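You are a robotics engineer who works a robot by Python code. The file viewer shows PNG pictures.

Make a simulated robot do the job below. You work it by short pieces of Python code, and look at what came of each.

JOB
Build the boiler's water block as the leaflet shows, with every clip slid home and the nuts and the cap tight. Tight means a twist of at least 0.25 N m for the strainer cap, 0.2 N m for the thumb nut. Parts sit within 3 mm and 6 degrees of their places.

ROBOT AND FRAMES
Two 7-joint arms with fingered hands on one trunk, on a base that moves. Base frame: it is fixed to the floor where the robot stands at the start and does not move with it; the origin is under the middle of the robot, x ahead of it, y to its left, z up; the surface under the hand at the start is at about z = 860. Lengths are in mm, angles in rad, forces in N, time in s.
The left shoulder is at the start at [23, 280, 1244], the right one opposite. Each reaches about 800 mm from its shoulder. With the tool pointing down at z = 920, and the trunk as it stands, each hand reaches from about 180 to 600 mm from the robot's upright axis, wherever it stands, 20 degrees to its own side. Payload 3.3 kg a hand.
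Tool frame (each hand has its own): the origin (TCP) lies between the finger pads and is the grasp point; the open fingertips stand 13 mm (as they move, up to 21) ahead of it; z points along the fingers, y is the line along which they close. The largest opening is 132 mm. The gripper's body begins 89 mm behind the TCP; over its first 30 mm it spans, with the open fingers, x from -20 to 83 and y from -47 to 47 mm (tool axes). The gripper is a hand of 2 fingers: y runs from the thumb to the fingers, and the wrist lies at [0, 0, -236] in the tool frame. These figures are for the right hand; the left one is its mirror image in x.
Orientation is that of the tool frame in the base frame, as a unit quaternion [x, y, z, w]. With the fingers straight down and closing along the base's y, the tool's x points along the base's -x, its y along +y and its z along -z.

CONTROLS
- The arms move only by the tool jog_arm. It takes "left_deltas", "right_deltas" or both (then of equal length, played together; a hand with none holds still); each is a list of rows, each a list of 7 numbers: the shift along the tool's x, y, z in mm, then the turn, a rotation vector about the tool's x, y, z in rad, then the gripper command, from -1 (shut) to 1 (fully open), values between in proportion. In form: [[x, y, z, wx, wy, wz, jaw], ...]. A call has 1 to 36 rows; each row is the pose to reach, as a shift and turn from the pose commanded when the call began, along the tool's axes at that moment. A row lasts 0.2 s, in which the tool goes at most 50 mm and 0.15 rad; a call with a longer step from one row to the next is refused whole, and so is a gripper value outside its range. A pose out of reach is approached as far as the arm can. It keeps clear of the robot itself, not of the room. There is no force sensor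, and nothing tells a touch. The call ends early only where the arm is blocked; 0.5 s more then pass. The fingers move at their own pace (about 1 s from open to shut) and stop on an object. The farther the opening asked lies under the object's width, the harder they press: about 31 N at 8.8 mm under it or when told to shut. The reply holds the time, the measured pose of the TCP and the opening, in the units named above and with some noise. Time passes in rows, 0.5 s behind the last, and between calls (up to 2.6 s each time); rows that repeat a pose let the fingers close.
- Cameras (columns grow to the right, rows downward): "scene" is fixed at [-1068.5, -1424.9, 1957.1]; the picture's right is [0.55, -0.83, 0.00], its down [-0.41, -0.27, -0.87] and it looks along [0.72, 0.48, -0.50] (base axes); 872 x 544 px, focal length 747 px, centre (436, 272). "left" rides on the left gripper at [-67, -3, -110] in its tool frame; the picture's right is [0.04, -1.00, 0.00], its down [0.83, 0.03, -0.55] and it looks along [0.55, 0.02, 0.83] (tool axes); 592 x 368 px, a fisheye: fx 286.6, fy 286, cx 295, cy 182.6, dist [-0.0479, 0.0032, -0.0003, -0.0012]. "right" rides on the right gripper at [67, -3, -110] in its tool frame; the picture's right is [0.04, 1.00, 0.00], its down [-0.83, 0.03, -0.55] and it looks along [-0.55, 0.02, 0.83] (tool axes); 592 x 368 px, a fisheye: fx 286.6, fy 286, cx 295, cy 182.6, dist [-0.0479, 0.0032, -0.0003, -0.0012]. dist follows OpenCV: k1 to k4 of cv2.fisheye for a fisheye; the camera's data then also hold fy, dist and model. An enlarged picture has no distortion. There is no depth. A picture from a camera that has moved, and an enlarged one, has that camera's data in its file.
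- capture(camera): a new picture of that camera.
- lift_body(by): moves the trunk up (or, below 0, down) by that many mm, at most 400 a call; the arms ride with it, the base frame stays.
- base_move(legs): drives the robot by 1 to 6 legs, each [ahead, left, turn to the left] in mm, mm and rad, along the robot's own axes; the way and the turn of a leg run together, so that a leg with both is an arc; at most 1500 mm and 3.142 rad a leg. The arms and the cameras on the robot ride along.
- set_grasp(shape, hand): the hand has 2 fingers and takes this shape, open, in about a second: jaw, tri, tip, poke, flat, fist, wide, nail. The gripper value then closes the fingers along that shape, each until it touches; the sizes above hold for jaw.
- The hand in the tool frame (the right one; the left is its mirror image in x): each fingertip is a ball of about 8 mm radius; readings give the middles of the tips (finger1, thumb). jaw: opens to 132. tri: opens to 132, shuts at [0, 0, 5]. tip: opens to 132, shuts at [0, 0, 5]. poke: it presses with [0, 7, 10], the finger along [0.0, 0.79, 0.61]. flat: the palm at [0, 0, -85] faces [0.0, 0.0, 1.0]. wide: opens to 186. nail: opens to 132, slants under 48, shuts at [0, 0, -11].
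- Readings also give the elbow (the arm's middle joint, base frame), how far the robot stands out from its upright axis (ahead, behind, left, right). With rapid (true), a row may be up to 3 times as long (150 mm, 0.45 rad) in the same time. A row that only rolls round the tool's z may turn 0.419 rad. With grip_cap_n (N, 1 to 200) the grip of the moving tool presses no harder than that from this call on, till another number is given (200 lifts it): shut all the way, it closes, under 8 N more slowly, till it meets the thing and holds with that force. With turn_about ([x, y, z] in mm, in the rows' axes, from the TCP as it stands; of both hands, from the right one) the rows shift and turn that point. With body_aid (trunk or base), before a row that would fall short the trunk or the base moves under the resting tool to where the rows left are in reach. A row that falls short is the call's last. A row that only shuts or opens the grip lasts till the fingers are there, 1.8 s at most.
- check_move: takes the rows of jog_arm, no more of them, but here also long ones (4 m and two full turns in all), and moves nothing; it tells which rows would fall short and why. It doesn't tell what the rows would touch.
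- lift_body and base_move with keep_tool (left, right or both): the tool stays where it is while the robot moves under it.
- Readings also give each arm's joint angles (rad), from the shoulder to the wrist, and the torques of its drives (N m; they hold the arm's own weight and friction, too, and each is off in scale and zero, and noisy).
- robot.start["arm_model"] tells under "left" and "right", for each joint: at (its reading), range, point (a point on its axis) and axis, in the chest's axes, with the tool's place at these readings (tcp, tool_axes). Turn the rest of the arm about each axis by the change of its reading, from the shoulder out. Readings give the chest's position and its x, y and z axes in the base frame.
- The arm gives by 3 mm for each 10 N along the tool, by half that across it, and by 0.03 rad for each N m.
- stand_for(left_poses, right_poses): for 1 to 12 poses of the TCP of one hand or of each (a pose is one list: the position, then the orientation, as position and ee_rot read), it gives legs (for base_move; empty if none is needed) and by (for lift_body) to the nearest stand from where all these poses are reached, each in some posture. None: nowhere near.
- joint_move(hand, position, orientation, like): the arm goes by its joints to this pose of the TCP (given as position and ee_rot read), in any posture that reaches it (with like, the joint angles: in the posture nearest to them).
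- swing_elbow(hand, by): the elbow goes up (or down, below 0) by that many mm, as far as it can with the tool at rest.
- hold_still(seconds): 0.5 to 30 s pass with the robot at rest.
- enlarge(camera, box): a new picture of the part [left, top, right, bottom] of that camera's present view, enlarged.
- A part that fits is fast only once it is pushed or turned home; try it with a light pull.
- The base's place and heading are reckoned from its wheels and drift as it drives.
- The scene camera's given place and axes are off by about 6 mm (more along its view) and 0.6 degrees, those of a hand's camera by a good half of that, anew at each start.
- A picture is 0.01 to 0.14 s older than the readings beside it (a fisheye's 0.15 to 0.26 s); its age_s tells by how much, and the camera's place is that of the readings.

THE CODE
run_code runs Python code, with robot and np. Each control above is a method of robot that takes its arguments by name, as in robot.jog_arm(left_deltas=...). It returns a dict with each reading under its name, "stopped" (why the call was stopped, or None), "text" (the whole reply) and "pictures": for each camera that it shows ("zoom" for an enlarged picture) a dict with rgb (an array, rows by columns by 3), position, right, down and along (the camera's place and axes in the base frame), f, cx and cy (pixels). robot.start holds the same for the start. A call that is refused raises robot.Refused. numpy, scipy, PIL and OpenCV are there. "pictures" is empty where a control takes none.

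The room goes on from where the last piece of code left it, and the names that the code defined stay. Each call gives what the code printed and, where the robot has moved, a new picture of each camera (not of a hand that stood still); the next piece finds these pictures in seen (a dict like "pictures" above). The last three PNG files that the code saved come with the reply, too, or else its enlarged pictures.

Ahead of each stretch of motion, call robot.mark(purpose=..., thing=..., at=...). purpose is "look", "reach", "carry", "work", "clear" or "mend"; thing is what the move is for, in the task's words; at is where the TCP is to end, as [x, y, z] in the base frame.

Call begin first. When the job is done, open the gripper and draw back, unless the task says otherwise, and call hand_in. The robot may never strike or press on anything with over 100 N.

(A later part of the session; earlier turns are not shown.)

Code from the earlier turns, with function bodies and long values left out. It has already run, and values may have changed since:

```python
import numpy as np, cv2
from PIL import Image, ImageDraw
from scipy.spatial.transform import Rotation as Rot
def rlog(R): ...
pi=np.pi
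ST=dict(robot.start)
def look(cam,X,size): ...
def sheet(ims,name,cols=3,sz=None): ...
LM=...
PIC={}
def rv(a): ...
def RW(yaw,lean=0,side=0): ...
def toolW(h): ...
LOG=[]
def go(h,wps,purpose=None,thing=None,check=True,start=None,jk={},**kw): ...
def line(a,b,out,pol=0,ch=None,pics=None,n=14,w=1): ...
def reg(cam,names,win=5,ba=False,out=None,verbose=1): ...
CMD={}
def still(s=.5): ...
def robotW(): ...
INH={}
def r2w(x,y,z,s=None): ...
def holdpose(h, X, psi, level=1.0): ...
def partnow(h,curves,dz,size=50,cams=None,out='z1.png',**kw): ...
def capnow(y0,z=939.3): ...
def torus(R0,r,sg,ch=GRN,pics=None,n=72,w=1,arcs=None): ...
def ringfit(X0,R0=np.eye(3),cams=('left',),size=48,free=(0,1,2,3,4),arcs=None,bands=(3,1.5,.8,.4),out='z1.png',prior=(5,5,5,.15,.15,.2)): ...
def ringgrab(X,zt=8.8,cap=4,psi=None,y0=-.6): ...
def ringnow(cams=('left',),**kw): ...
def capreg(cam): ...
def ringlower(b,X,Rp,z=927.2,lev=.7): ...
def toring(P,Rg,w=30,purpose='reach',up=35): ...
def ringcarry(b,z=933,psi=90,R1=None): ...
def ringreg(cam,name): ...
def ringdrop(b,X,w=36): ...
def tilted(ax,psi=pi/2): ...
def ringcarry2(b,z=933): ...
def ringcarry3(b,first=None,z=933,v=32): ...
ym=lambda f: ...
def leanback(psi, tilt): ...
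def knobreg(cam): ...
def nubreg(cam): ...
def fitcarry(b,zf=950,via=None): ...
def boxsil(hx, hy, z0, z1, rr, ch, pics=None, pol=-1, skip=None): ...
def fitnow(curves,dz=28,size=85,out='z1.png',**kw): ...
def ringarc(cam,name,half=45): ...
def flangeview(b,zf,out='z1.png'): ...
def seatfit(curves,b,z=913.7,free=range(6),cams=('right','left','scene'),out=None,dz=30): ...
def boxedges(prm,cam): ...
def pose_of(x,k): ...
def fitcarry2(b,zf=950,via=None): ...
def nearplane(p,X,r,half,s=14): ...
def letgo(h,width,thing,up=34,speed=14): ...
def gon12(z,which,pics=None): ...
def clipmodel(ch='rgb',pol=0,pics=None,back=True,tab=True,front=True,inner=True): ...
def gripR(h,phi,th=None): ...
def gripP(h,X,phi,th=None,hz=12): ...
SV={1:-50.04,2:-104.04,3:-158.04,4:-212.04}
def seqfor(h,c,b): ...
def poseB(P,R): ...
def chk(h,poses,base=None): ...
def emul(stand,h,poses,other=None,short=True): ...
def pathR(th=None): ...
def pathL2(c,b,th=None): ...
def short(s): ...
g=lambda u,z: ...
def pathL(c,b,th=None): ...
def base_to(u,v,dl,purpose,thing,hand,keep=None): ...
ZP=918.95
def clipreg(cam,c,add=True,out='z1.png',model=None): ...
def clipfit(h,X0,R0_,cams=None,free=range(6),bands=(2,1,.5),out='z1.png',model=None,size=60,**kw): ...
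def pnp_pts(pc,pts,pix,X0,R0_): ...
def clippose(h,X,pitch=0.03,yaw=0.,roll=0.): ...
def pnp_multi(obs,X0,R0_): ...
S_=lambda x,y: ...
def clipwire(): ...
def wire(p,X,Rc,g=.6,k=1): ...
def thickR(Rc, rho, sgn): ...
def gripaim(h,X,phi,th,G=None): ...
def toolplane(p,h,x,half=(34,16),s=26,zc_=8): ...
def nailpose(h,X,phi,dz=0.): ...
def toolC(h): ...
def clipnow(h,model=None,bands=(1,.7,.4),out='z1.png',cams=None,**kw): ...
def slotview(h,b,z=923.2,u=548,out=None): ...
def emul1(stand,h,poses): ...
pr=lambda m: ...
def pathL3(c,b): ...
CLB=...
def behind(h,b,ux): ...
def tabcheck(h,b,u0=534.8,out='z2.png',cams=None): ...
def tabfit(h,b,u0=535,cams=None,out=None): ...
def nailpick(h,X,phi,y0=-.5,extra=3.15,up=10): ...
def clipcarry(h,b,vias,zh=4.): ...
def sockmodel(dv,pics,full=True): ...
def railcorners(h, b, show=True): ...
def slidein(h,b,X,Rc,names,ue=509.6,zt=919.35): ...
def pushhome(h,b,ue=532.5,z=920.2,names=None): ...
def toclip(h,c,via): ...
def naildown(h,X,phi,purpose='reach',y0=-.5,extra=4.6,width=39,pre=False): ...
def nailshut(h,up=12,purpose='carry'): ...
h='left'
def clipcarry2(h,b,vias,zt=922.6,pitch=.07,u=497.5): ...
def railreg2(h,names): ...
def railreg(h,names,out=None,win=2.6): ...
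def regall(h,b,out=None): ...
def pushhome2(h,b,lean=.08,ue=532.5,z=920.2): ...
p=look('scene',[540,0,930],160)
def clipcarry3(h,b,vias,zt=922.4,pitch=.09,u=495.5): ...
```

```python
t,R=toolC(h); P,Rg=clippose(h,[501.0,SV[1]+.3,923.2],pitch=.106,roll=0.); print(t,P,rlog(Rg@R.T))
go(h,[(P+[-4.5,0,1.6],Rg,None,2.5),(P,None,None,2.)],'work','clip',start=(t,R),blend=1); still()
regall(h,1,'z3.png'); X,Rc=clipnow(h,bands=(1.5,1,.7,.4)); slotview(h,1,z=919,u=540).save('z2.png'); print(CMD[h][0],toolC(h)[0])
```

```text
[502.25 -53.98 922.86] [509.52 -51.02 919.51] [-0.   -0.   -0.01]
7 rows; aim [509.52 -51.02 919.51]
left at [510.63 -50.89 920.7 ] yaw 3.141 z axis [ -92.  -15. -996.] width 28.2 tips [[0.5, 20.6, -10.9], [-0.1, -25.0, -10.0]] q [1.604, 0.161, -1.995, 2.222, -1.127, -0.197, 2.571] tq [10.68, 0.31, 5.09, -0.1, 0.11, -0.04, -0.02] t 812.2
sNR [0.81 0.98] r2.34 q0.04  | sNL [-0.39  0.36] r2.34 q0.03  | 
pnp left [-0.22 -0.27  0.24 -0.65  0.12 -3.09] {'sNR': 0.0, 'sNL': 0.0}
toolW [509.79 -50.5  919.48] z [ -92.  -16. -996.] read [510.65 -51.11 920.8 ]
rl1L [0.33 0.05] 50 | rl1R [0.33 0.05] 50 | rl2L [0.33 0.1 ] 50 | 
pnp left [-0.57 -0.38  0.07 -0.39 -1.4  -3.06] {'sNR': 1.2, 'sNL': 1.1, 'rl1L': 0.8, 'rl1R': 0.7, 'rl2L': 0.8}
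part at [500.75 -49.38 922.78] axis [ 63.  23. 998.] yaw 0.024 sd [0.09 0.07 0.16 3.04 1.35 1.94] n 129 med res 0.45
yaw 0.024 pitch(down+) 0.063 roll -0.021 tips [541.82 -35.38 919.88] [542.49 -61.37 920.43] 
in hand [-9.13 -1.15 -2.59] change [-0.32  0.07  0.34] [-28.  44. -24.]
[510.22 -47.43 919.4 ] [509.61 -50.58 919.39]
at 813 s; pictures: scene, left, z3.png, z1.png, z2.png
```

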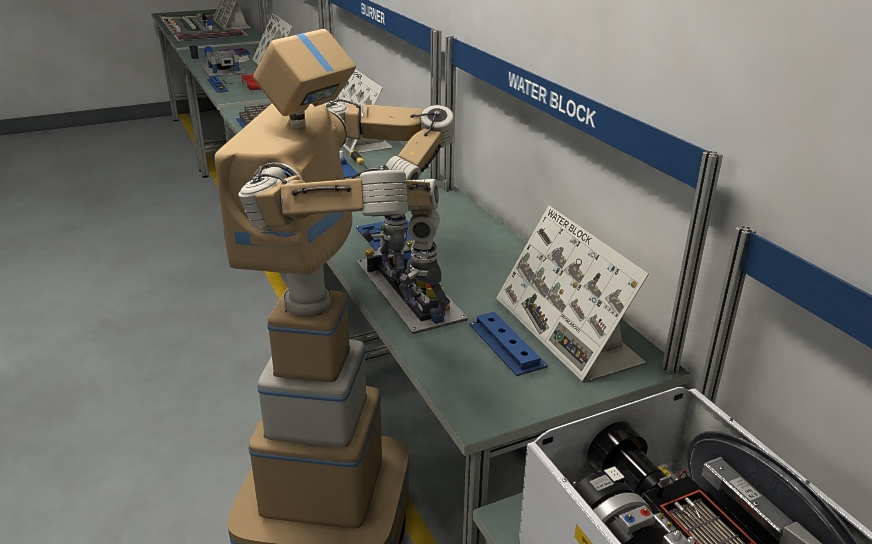

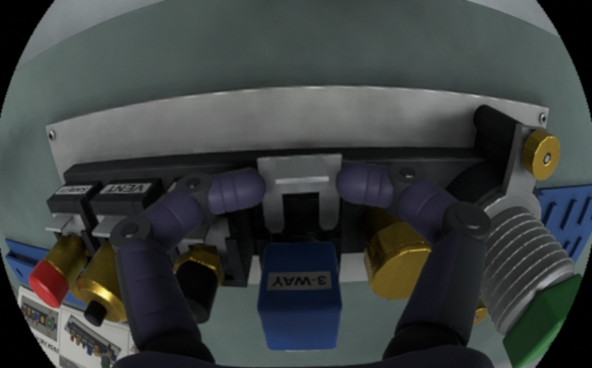

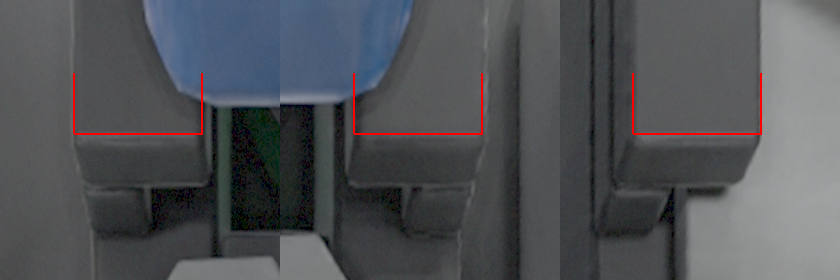

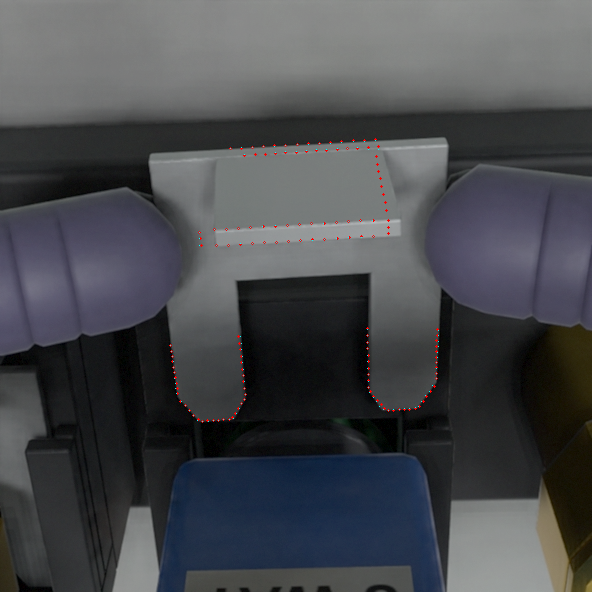

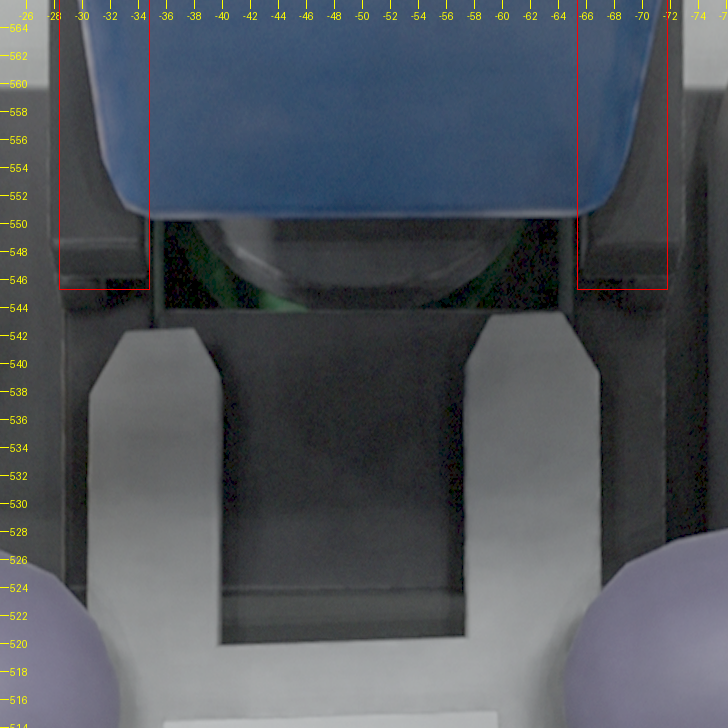

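```python
t,R=toolC(h); INH[h]=(np.array([-9.1,-2.1,-2.6]),R.T@Rot.from_euler('ZYX',[0.0,.063,-.075]).as_matrix())
X,Rc=clipnow(h,bands=(1.5,1,.7,.4))
```

```text
part at [500.75 -48.5  922.72] axis [ 63.  54. 997.] yaw -0.001 sd [0.08 0.04 0.15 2.49 1.27 1.37] n 141 med res 0.34
yaw -0.001 pitch(down+) 0.063 roll -0.054 tips [542.14 -35.54 919.43] [542.21 -61.51 920.82] 
in hand [-9.12 -2.03 -2.55] change [-0.02  0.07  0.05] [21.  0.  0.]
at 813 s; pictures: z1.png
```

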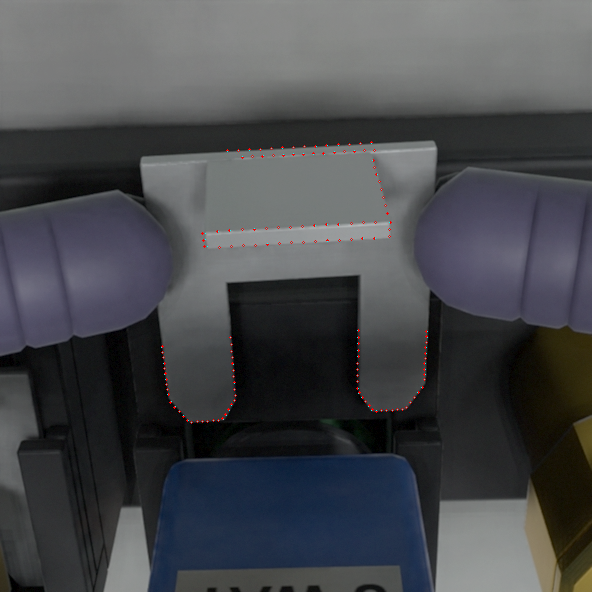

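```python
t,R=toolC(h); P,Rg=clippose(h,[501.3,SV[1]-.1,922.3],pitch=.08,roll=-.012); print(t,P,rlog(Rg@R.T))
go(h,[(P,Rg,None,1.2)],'work','clip',start=(t,R),blend=0); still()
regall(h,1,'z3.png'); X,Rc=clipnow(h,bands=(1.5,1,.7,.4)); slotview(h,1,z=919,u=540).save('z2.png'); print(CMD[h][0],toolC(h)[0])
```

```text
[509.61 -50.58 919.39] [510.09 -52.09 918.73] [ 0.04  0.02 -0.  ]
3 rows; aim [510.09 -52.09 918.73]
left at [510.32 -51.69 920.9 ] yaw -3.137 z axis [-106.   18. -994.] width 29.0 tips [[0.5, 20.6, -10.9], [0.1, -24.0, -10.8]] q [1.604, 0.147, -1.99, 2.173, -1.133, -0.138, 2.548] tq [10.63, -0.73, 5.52, 0.27, 0.04, 0.04, 0.04] t 813.6
sNR [0.23 0.59] r2.36 q0.04  | sNL [-0.57  2.88] r2.36 q0.04  | 
pnp left [ 0.35 -0.85 -0.91 -1.92 -0.05 -2.36] {'sNR': 0.0, 'sNL': 0.1}
toolW [509.95 -51.91 918.9 ] z [-107.   18. -994.] read [510.54 -51.66 920.9 ]
rl1L [0.33 0.6 ] 49 | rl1R [0.38 0.6 ] 49 | rl2L [0.38 0.65] 49 | 
pnp left [-0.06 -1.74 -1.1   0.13 -1.87 -1.96] {'sNR': 1.3, 'sNL': 1.2, 'rl1L': 0.8, 'rl1R': 0.8, 'rl2L': 0.8}
part at [500.98 -51.48 923.  ] axis [ 79. -25. 997.] yaw 0.001 sd [0.08 0.04 0.15 2.47 1.27 1.37] n 138 med res 0.29
yaw 0.001 pitch(down+) 0.079 roll 0.025 tips [542.36 -38.43 920.05] [542.35 -64.42 919.4 ] 
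in hand [-9.15 -1.15 -3.21] change [-0.02  0.88 -0.66] [43. -2. -1.]
[510.7  -48.95 918.75] [509.74 -52.54 918.82]
at 814 s; pictures: scene, z3.png, z1.png, z2.png
```

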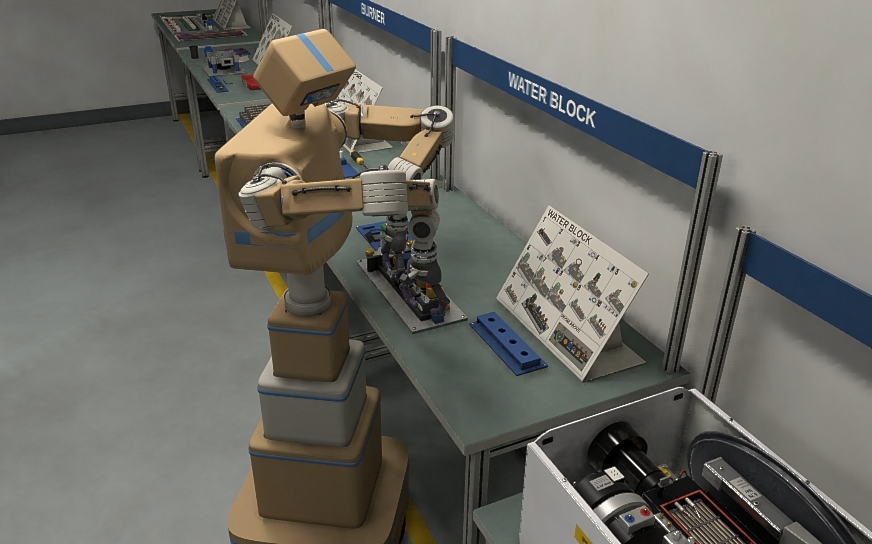

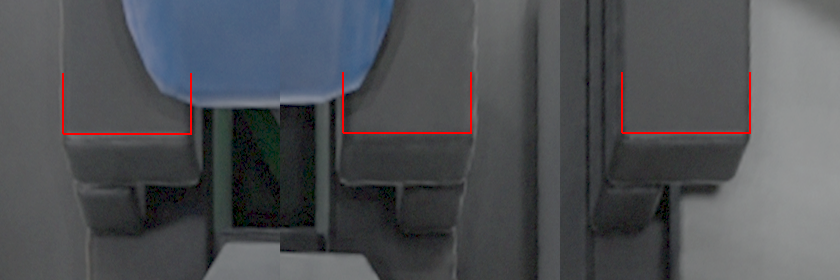

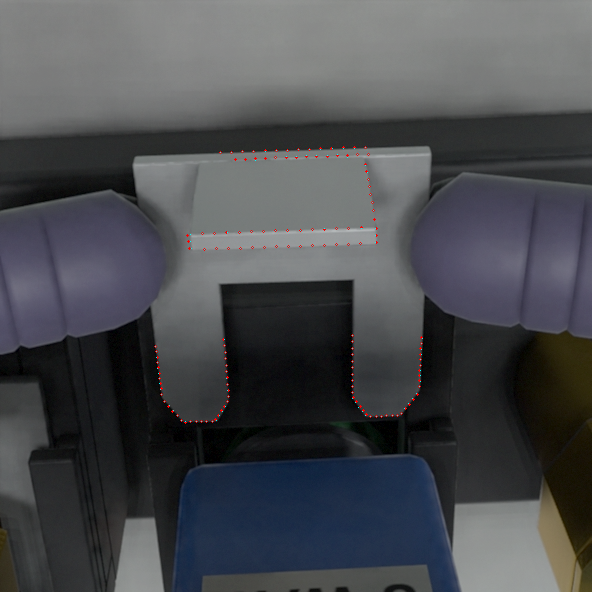

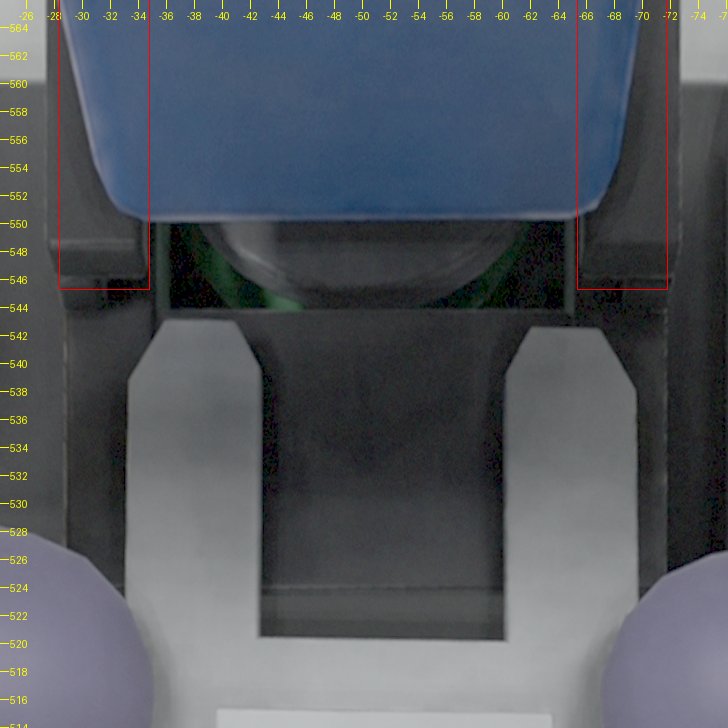

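```python
t,R=toolC(h); Rg=Rot.from_euler('x',-.014).as_matrix()@R
go(h,[(t+[.8,1.15,-1.0],Rg,None,1.0),(t+[9.6,1.15,-1.1],None,None,2.2)],'work','clip',start=(t,R),blend=0); still()
regall(h,1,'z3.png'); t,R=toolC(h); INH[h]=(INH[h][0]+[0,-.3,.5],R.T@Rot.from_euler('ZYX',[0,.04,0]).as_matrix())
X,Rc=clipnow(h,model=CLB,bands=(2,1.5,1,.7,.4)); slotview(h,1,z=919,u=540).save('z2.png'); print(CMD[h][0],toolC(h)[0])
```

```text
8 rows; aim [519.34 -51.39 917.72]
left at [519.56 -51.03 918.6 ] yaw -3.137 z axis [ -98.    8. -995.] width 29.0 tips [[0.5, 20.6, -10.9], [0.1, -24.0, -10.8]] q [1.604, 0.182, -1.997, 2.171, -1.126, -0.148, 2.508] tq [9.82, 0.06, 4.6, 0.32, 0.11, 0.02, 0.01] t 816.1
sNR [ 2.04 -0.21] r2.35 q0.04  | sNL [ 2.05 -0.37] r2.33 q0.04  | 
pnp left [-1.8   0.15  0.1   0.33  1.56  0.07] {'sNR': 0.1, 'sNL': 0.1}
toolW [519.52 -51.38 917.23] z [-104.   10. -995.] read [519.56 -51.03 918.6 ]
rl1L [-1.88 -0.3 ] 45 | rl1R [-1.88 -0.1 ] 45 | rl2L [ 0.42 -0.2 ] 45 | 
reject sNL
reject rl2L
pnp left [-0.46  0.98  0.54  0.21  0.33 -7.55] {'sNR': 0.2, 'rl1L': 0.8, 'rl1R': 1.0}
part at [512.06 -49.85 921.68] axis [ 37. -13. 999.] yaw -0.007 sd [0.08 0.04 0.16 3.52 1.74 1.86] n 118 med res 0.28
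yaw -0.007 pitch(down+) 0.038 roll 0.013 tips [553.63 -37.12 920.29] [553.44 -63.12 919.96] 
in hand [-9.28 -1.12 -2.99] change [-0.14  0.33 -0.28] [13.  2.  6.]
[520.31 -47.82 917.66] [520.99 -50.99 917.74]
at 817 s; pictures: scene, left, z3.png, z1.png, z2.png
```

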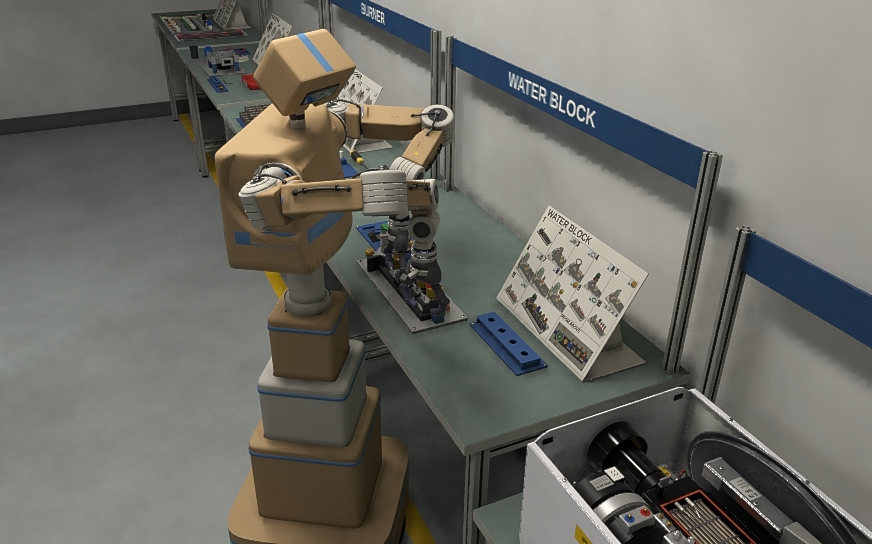

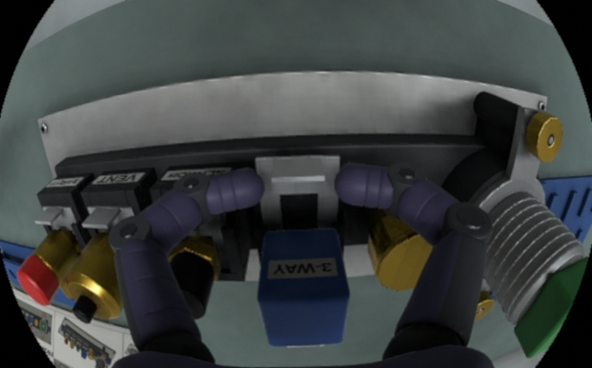

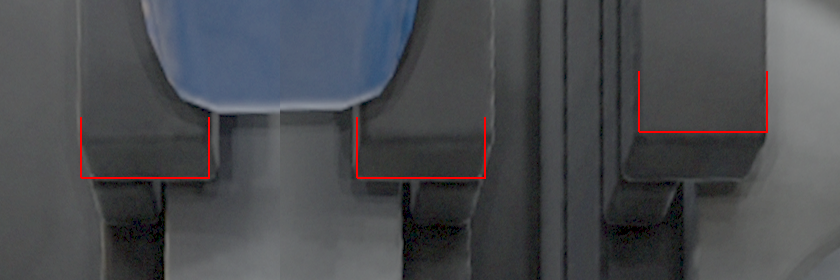

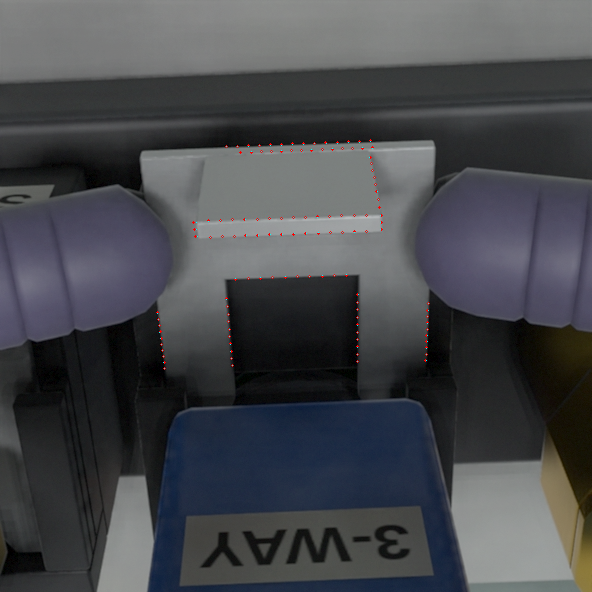

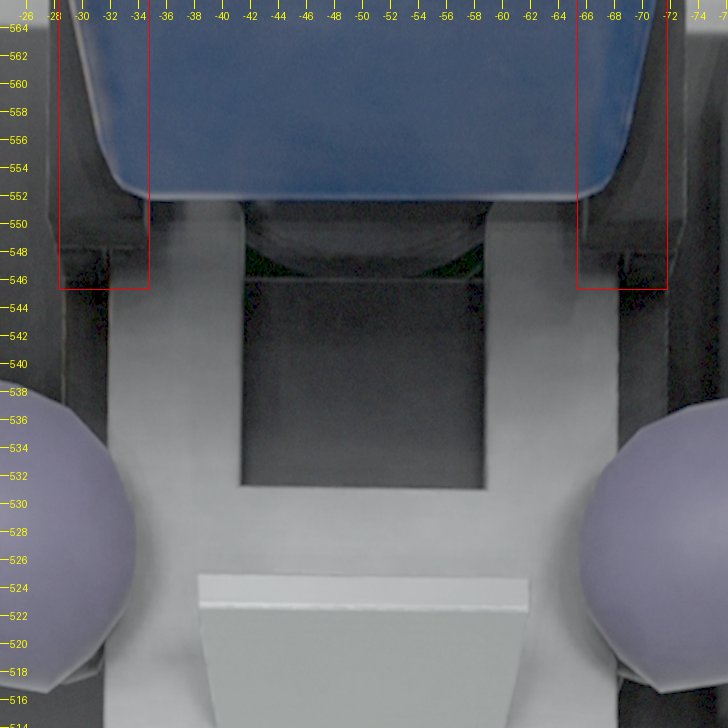

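```python
behind(h,1,510.5)
reg(h,['sNR','sNL']); tabcheck(h,1,u0=510.2); print(toolW(h)[0],ST['left_fingertips'])
```

```text
left at [496.53 -51.6  920.  ] yaw -3.138 z axis [    1.    -2. -1000.] width 0.0 tips [[-0.3, 3.4, -11.4], [0.3, -6.9, -12.3]] q [1.607, 0.002, -1.995, 2.248, -1.215, -0.241, 2.773] tq [9.97, -0.57, 5.04, 0.03, 0.06, -0.02, -0.01] t 822.0
sNR [-0.01  1.04] r2.33 q0.04  | sNL [-0.35 -1.7 ] r2.32 q0.04  | 
pnp left [-0.26  0.21  1.03  0.44 -0.3  -0.66] {'sNR': 0.1, 'sNL': 0.1}
toolW [495.57 -51.41 919.65] z [   -1.    -2. -1000.] read [496.53 -51.6  920.  ]
[495.57 -51.41 919.65] [[-0.3, 3.4, -11.4], [0.3, -6.9, -12.3]]
at 822 s; pictures: scene, left, z2.png
```

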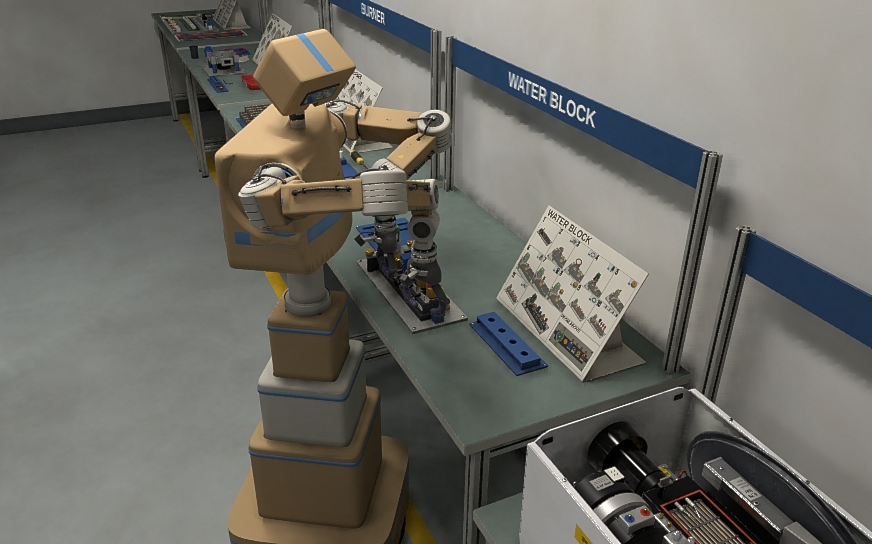

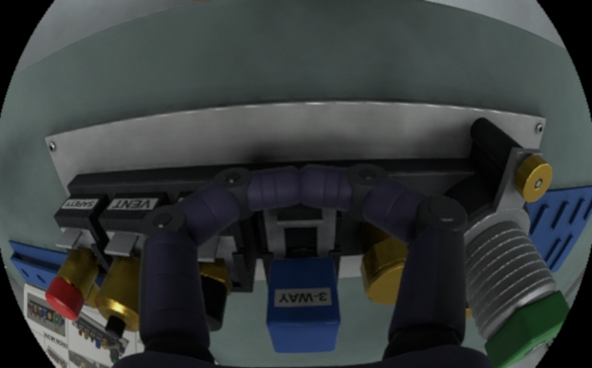

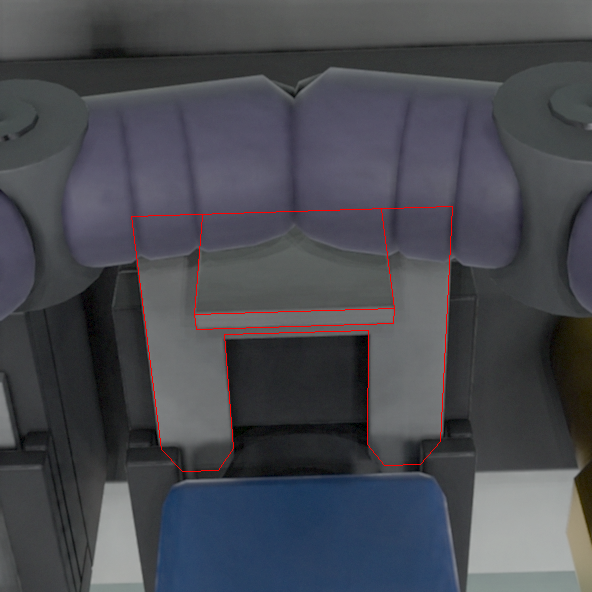

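```python
pushhome2(h,1); tabcheck(h,1,u0=536.3); print(tabfit(h,1,u0=536.4,out='z1.png'))
```

```text
z axis [ 0.08  0.   -1.  ]
11 rows; aim [533.38 -51.79 920.2 ]
left at [529.47 -52.69 920.6 ] yaw -3.140 z axis [  78.   -2. -997.] width 0.0 tips [[-0.3, 3.4, -11.4], [0.3, -6.9, -12.3]] q [1.688, 0.016, -2.053, 2.241, -1.19, -0.236, 2.744] tq [13.38, 2.48, 2.58, -2.26, -3.16, -1.0, -0.05] t 824.6
torque change [ 3.28  2.69 -2.07 -2.09 -3.38 -0.97  0.01]
sNR [ 0.48 -0.52] r2.35 q0.04  | sNL [0.17 0.98] r2.32 q0.04  | 
pnp left [-0.15 -0.12 -0.54 -0.23  0.28 -0.79] {'sNR': 0.0, 'sNL': 0.0}
toolW [529.33 -51.74 919.42] z [  74.   -5. -997.] read [529.42 -52.61 920.5 ]
part at [536.99 -49.98 918.95] axis [   0.    0. 1000.] yaw -0.001 sd [0.03 0.05 5.38] n 31 med res 0.67
[536.99 -49.98 918.95]
at 825 s; pictures: scene, left, z2.png, z1.png
```

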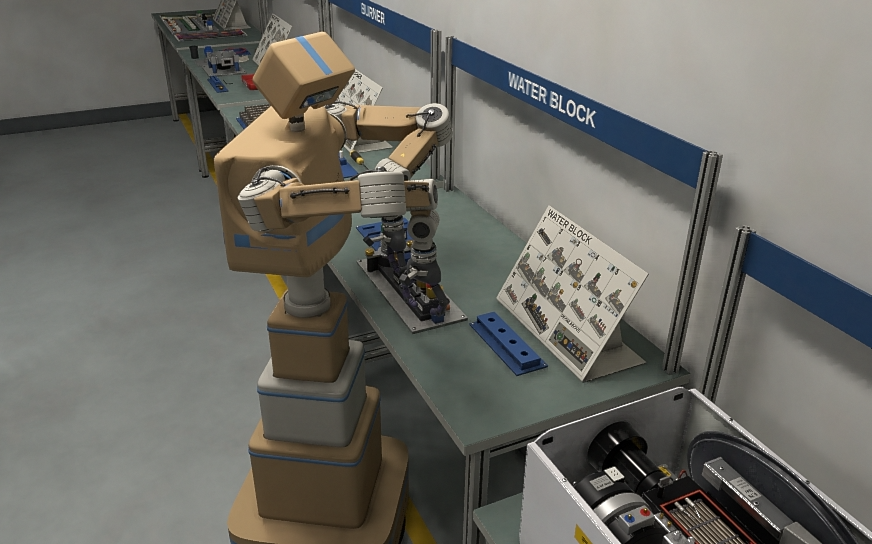

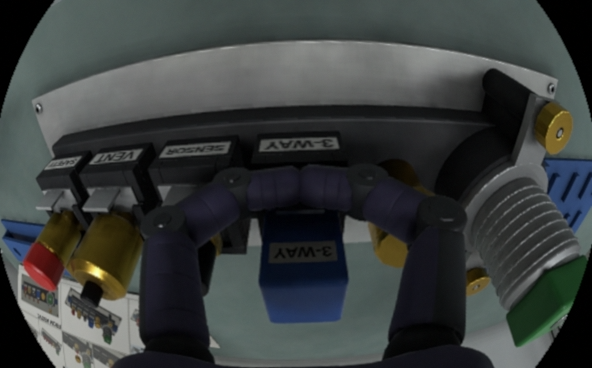

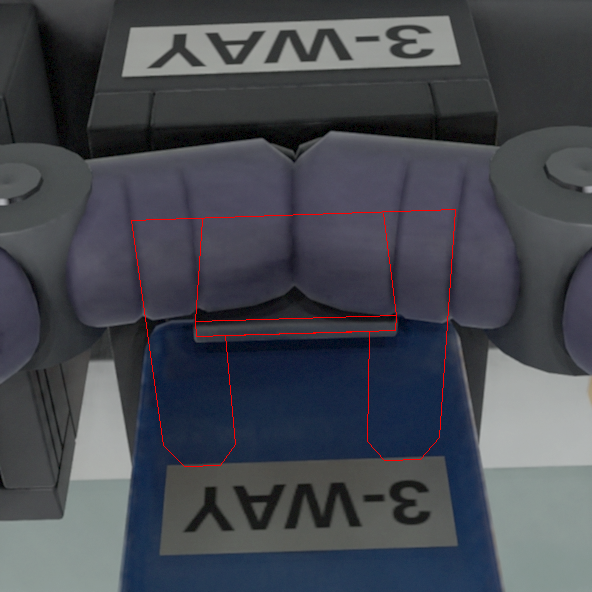

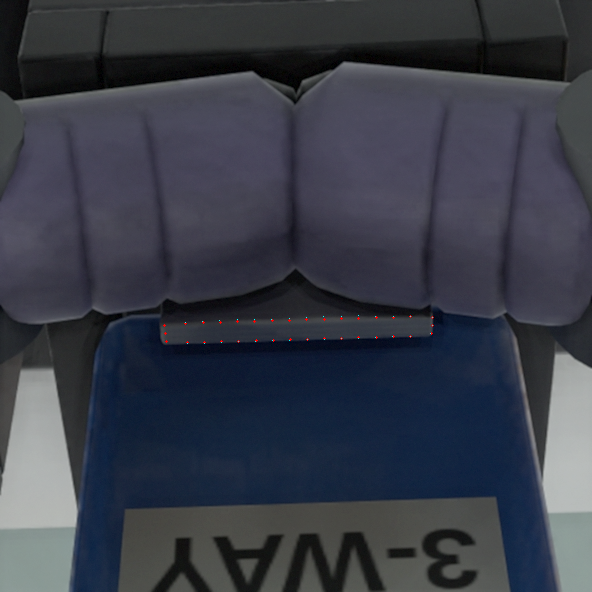

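```python
t,R=toolW(h)
wps=[(t+[-30,0,3],None,None,12),([478,-75,955],RW(pi),70,22),([462,-100,995],None,125,22)]
go(h,wps,'clear','clip',blend=[12,20]); still()
reg(h,['sNR','sNL'])
M=[line([2.2,-10,16.5],[2.2,10,16.5],[1,0,0],0,None,[0])]
ims=[]
for b in (1,2,3,4):
    X0=np.array([534.8,SV[b],ZP]); p=look(h,X0+[8,0,8],64); ims.append(wire(p,X0,np.eye(3)))
sheet(ims[:2],'z1.png',2); sheet(ims[2:],'z2.png',2)
```

```text
10 rows; aim [ 462. -100.  995.]
left at [ 466.41 -100.24  994.  ] yaw -3.140 z axis [   13.     6. -1000.] width 115.5 tips [[-0.2, 66.0, 6.0], [0.0, -66.0, 4.5]] q [1.841, -0.147, -1.768, 2.18, -1.244, 0.082, 2.892] tq [9.32, 1.68, 4.89, -0.9, 0.06, -0.16, -0.06] t 827.6
sNR [1.22 0.19] r2.39 q0.00  | sNL [0.68 1.25] r2.32 q0.04  | 
pnp left [-0.56 -0.19 -0.44 -0.66  1.04 -1.59] {'sNR': 0.0, 'sNL': 0.0}
toolW [ 465.46 -100.18  993.45] z [   10.     6. -1000.] read [466.46 -99.97 993.8 ]
at 828 s; pictures: scene, left, z1.png, z2.png
```

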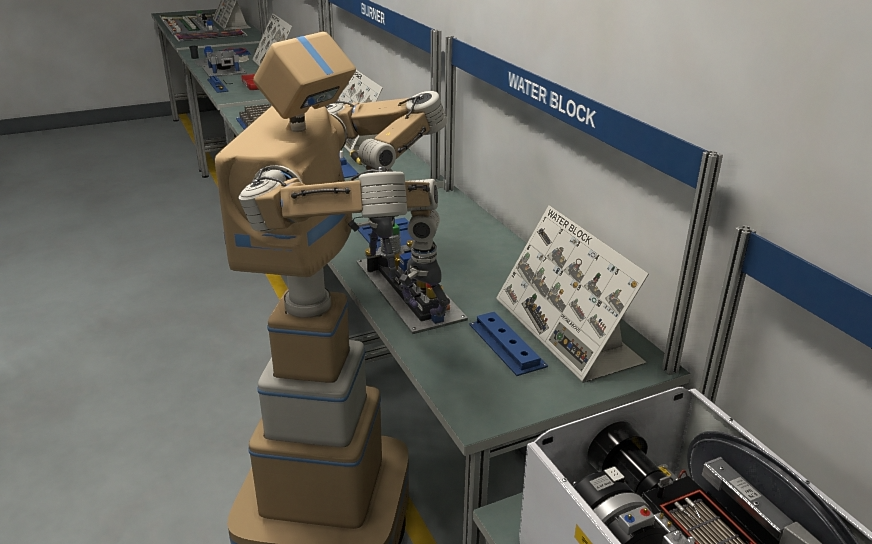

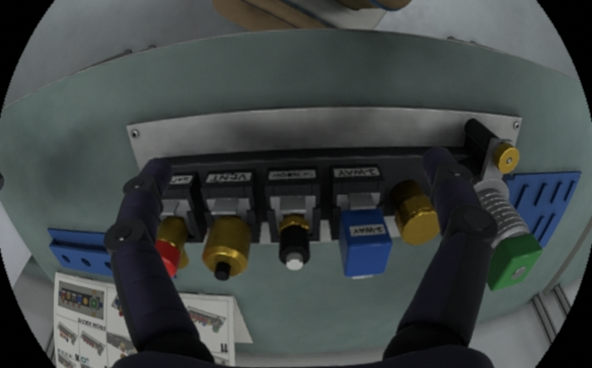

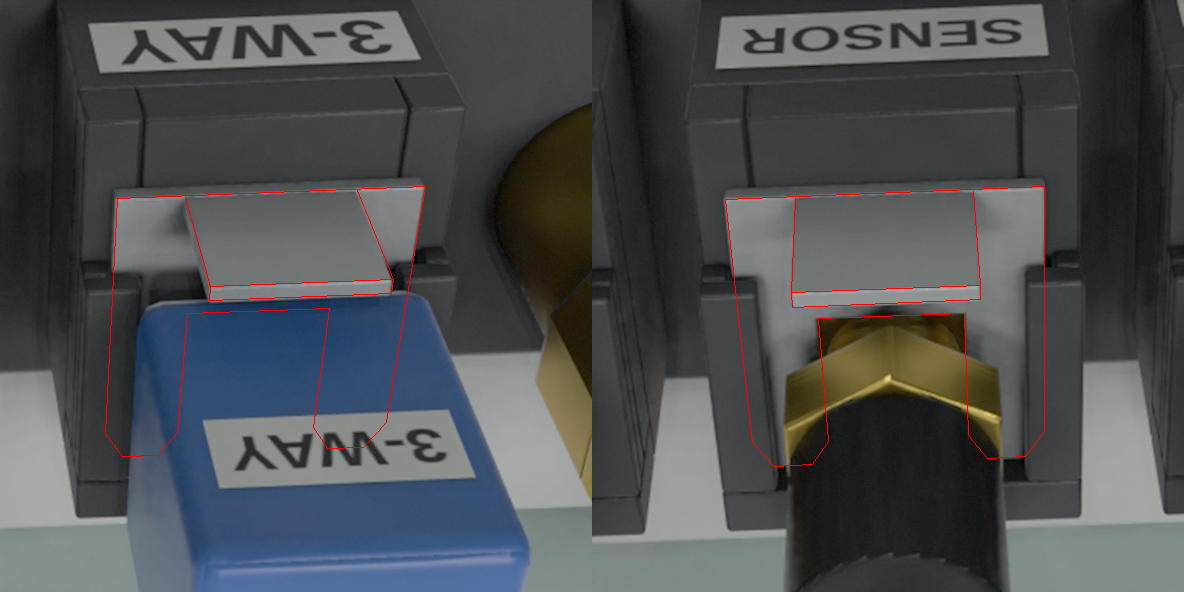

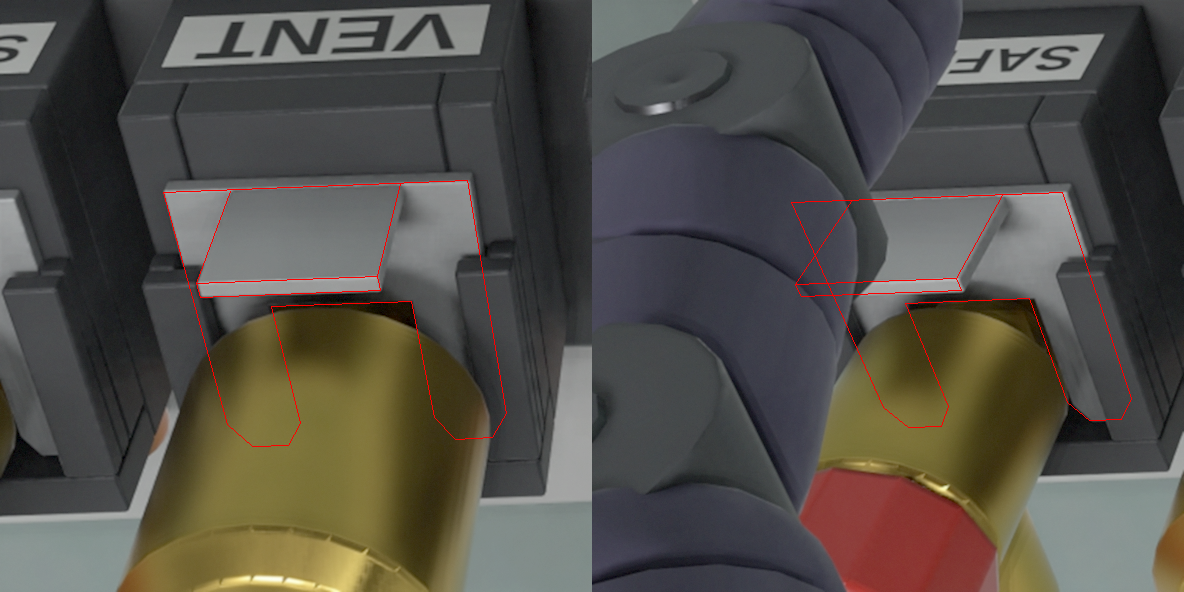

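```python
r=robot.enlarge(camera='scene',box=[490,200,660,385]); Image.fromarray(r['pictures']['zoom']['rgb']).save('z1.png')
r=robot.enlarge(camera='left',box=[110,90,560,320]); a=Image.fromarray(r['pictures']['zoom']['rgb']).rotate(180)
r=robot.capture(camera='right'); b_=Image.fromarray(r['pictures']['right']['rgb'])
sheet([a,b_],'z2.png',2)
r=robot.enlarge(camera='scene',box=[340,190,560,380]); Image.fromarray(r['pictures']['zoom']['rgb']).save('z3.png')
```

```text
at 828 s; pictures: z1.png, z2.png, z3.png
```

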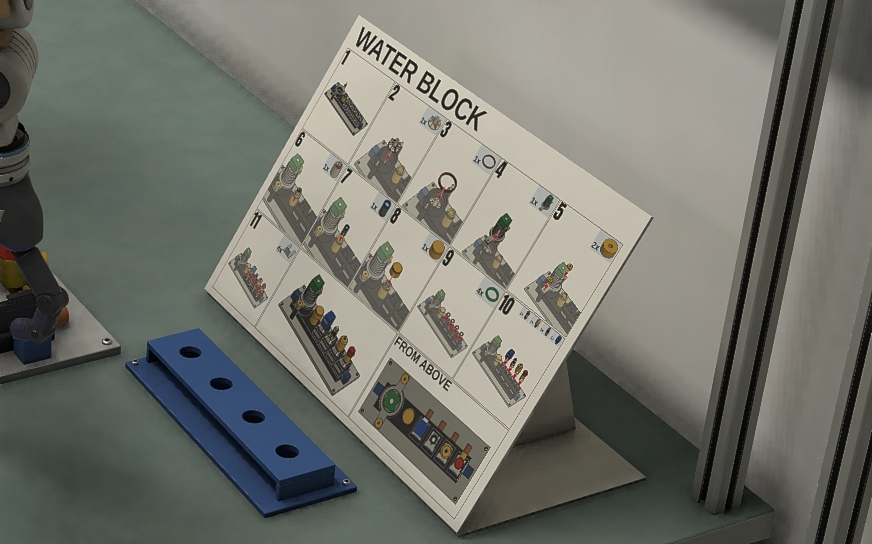

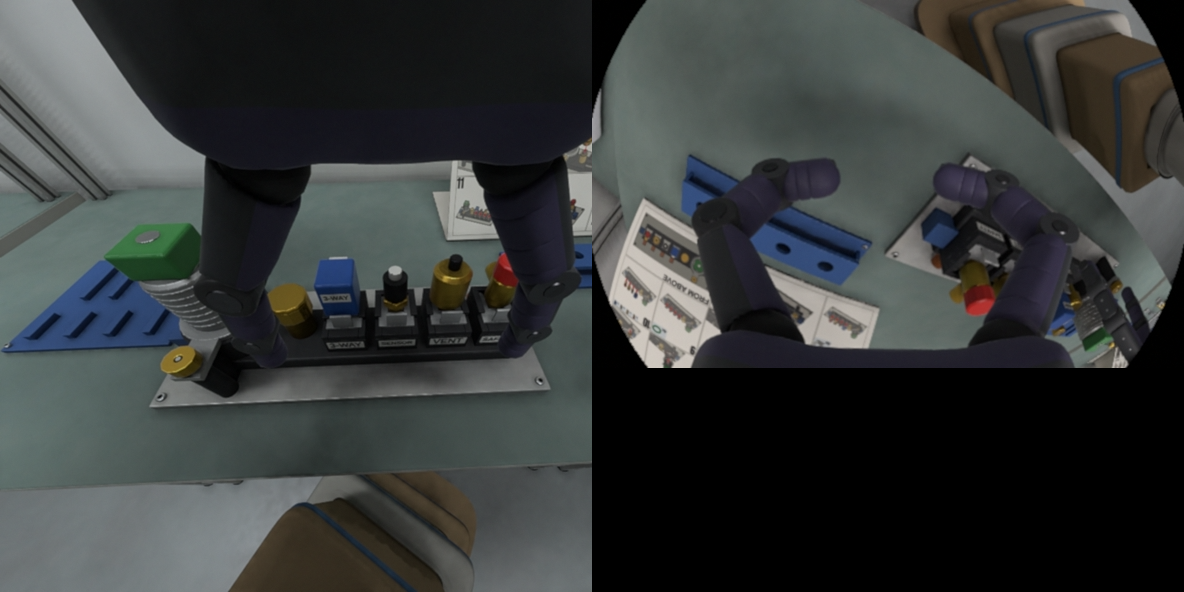

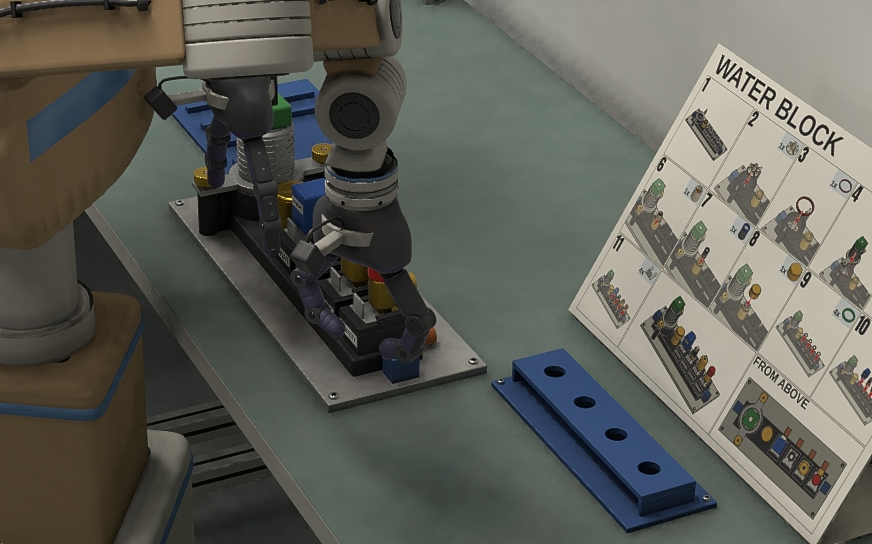

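```python
r=robot.enlarge(camera='scene',box=[520,300,610,370]); a=Image.fromarray(r['pictures']['zoom']['rgb']); a.save('z1.png')
p=look('right',[561,-212,945],110); q=look('left',[561,-130,945],150); m=look('left',[561,60,950],170)
sheet([Image.fromarray(x['rgb']).rotate(180) for x in (p,q,m)],'z2.png',3)
r=robot.enlarge(camera='right',box=[35,205,125,290]); Image.fromarray(r['pictures']['zoom']['rgb']).rotate(180).save('z3.png')
```

```text
at 828 s; pictures: z1.png, z2.png, z3.png
```

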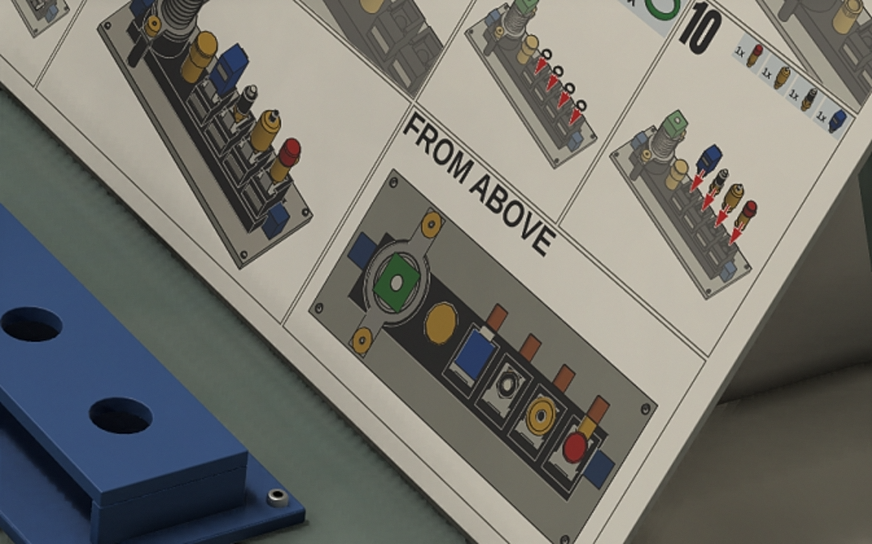

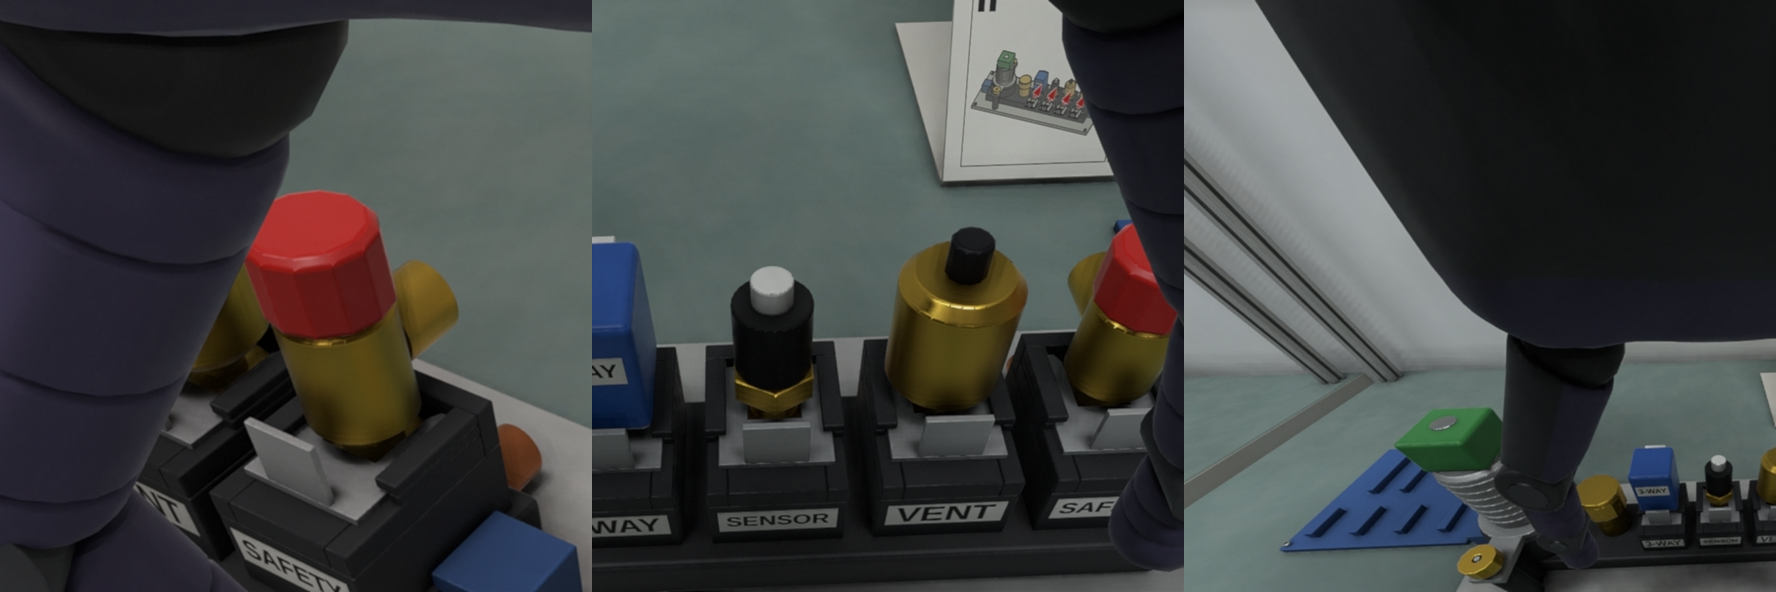

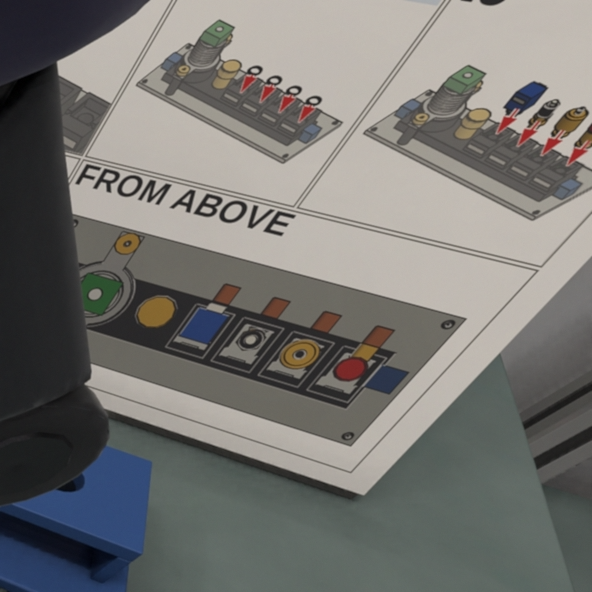

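Request:
hand_in()

```text
Handed in.
```

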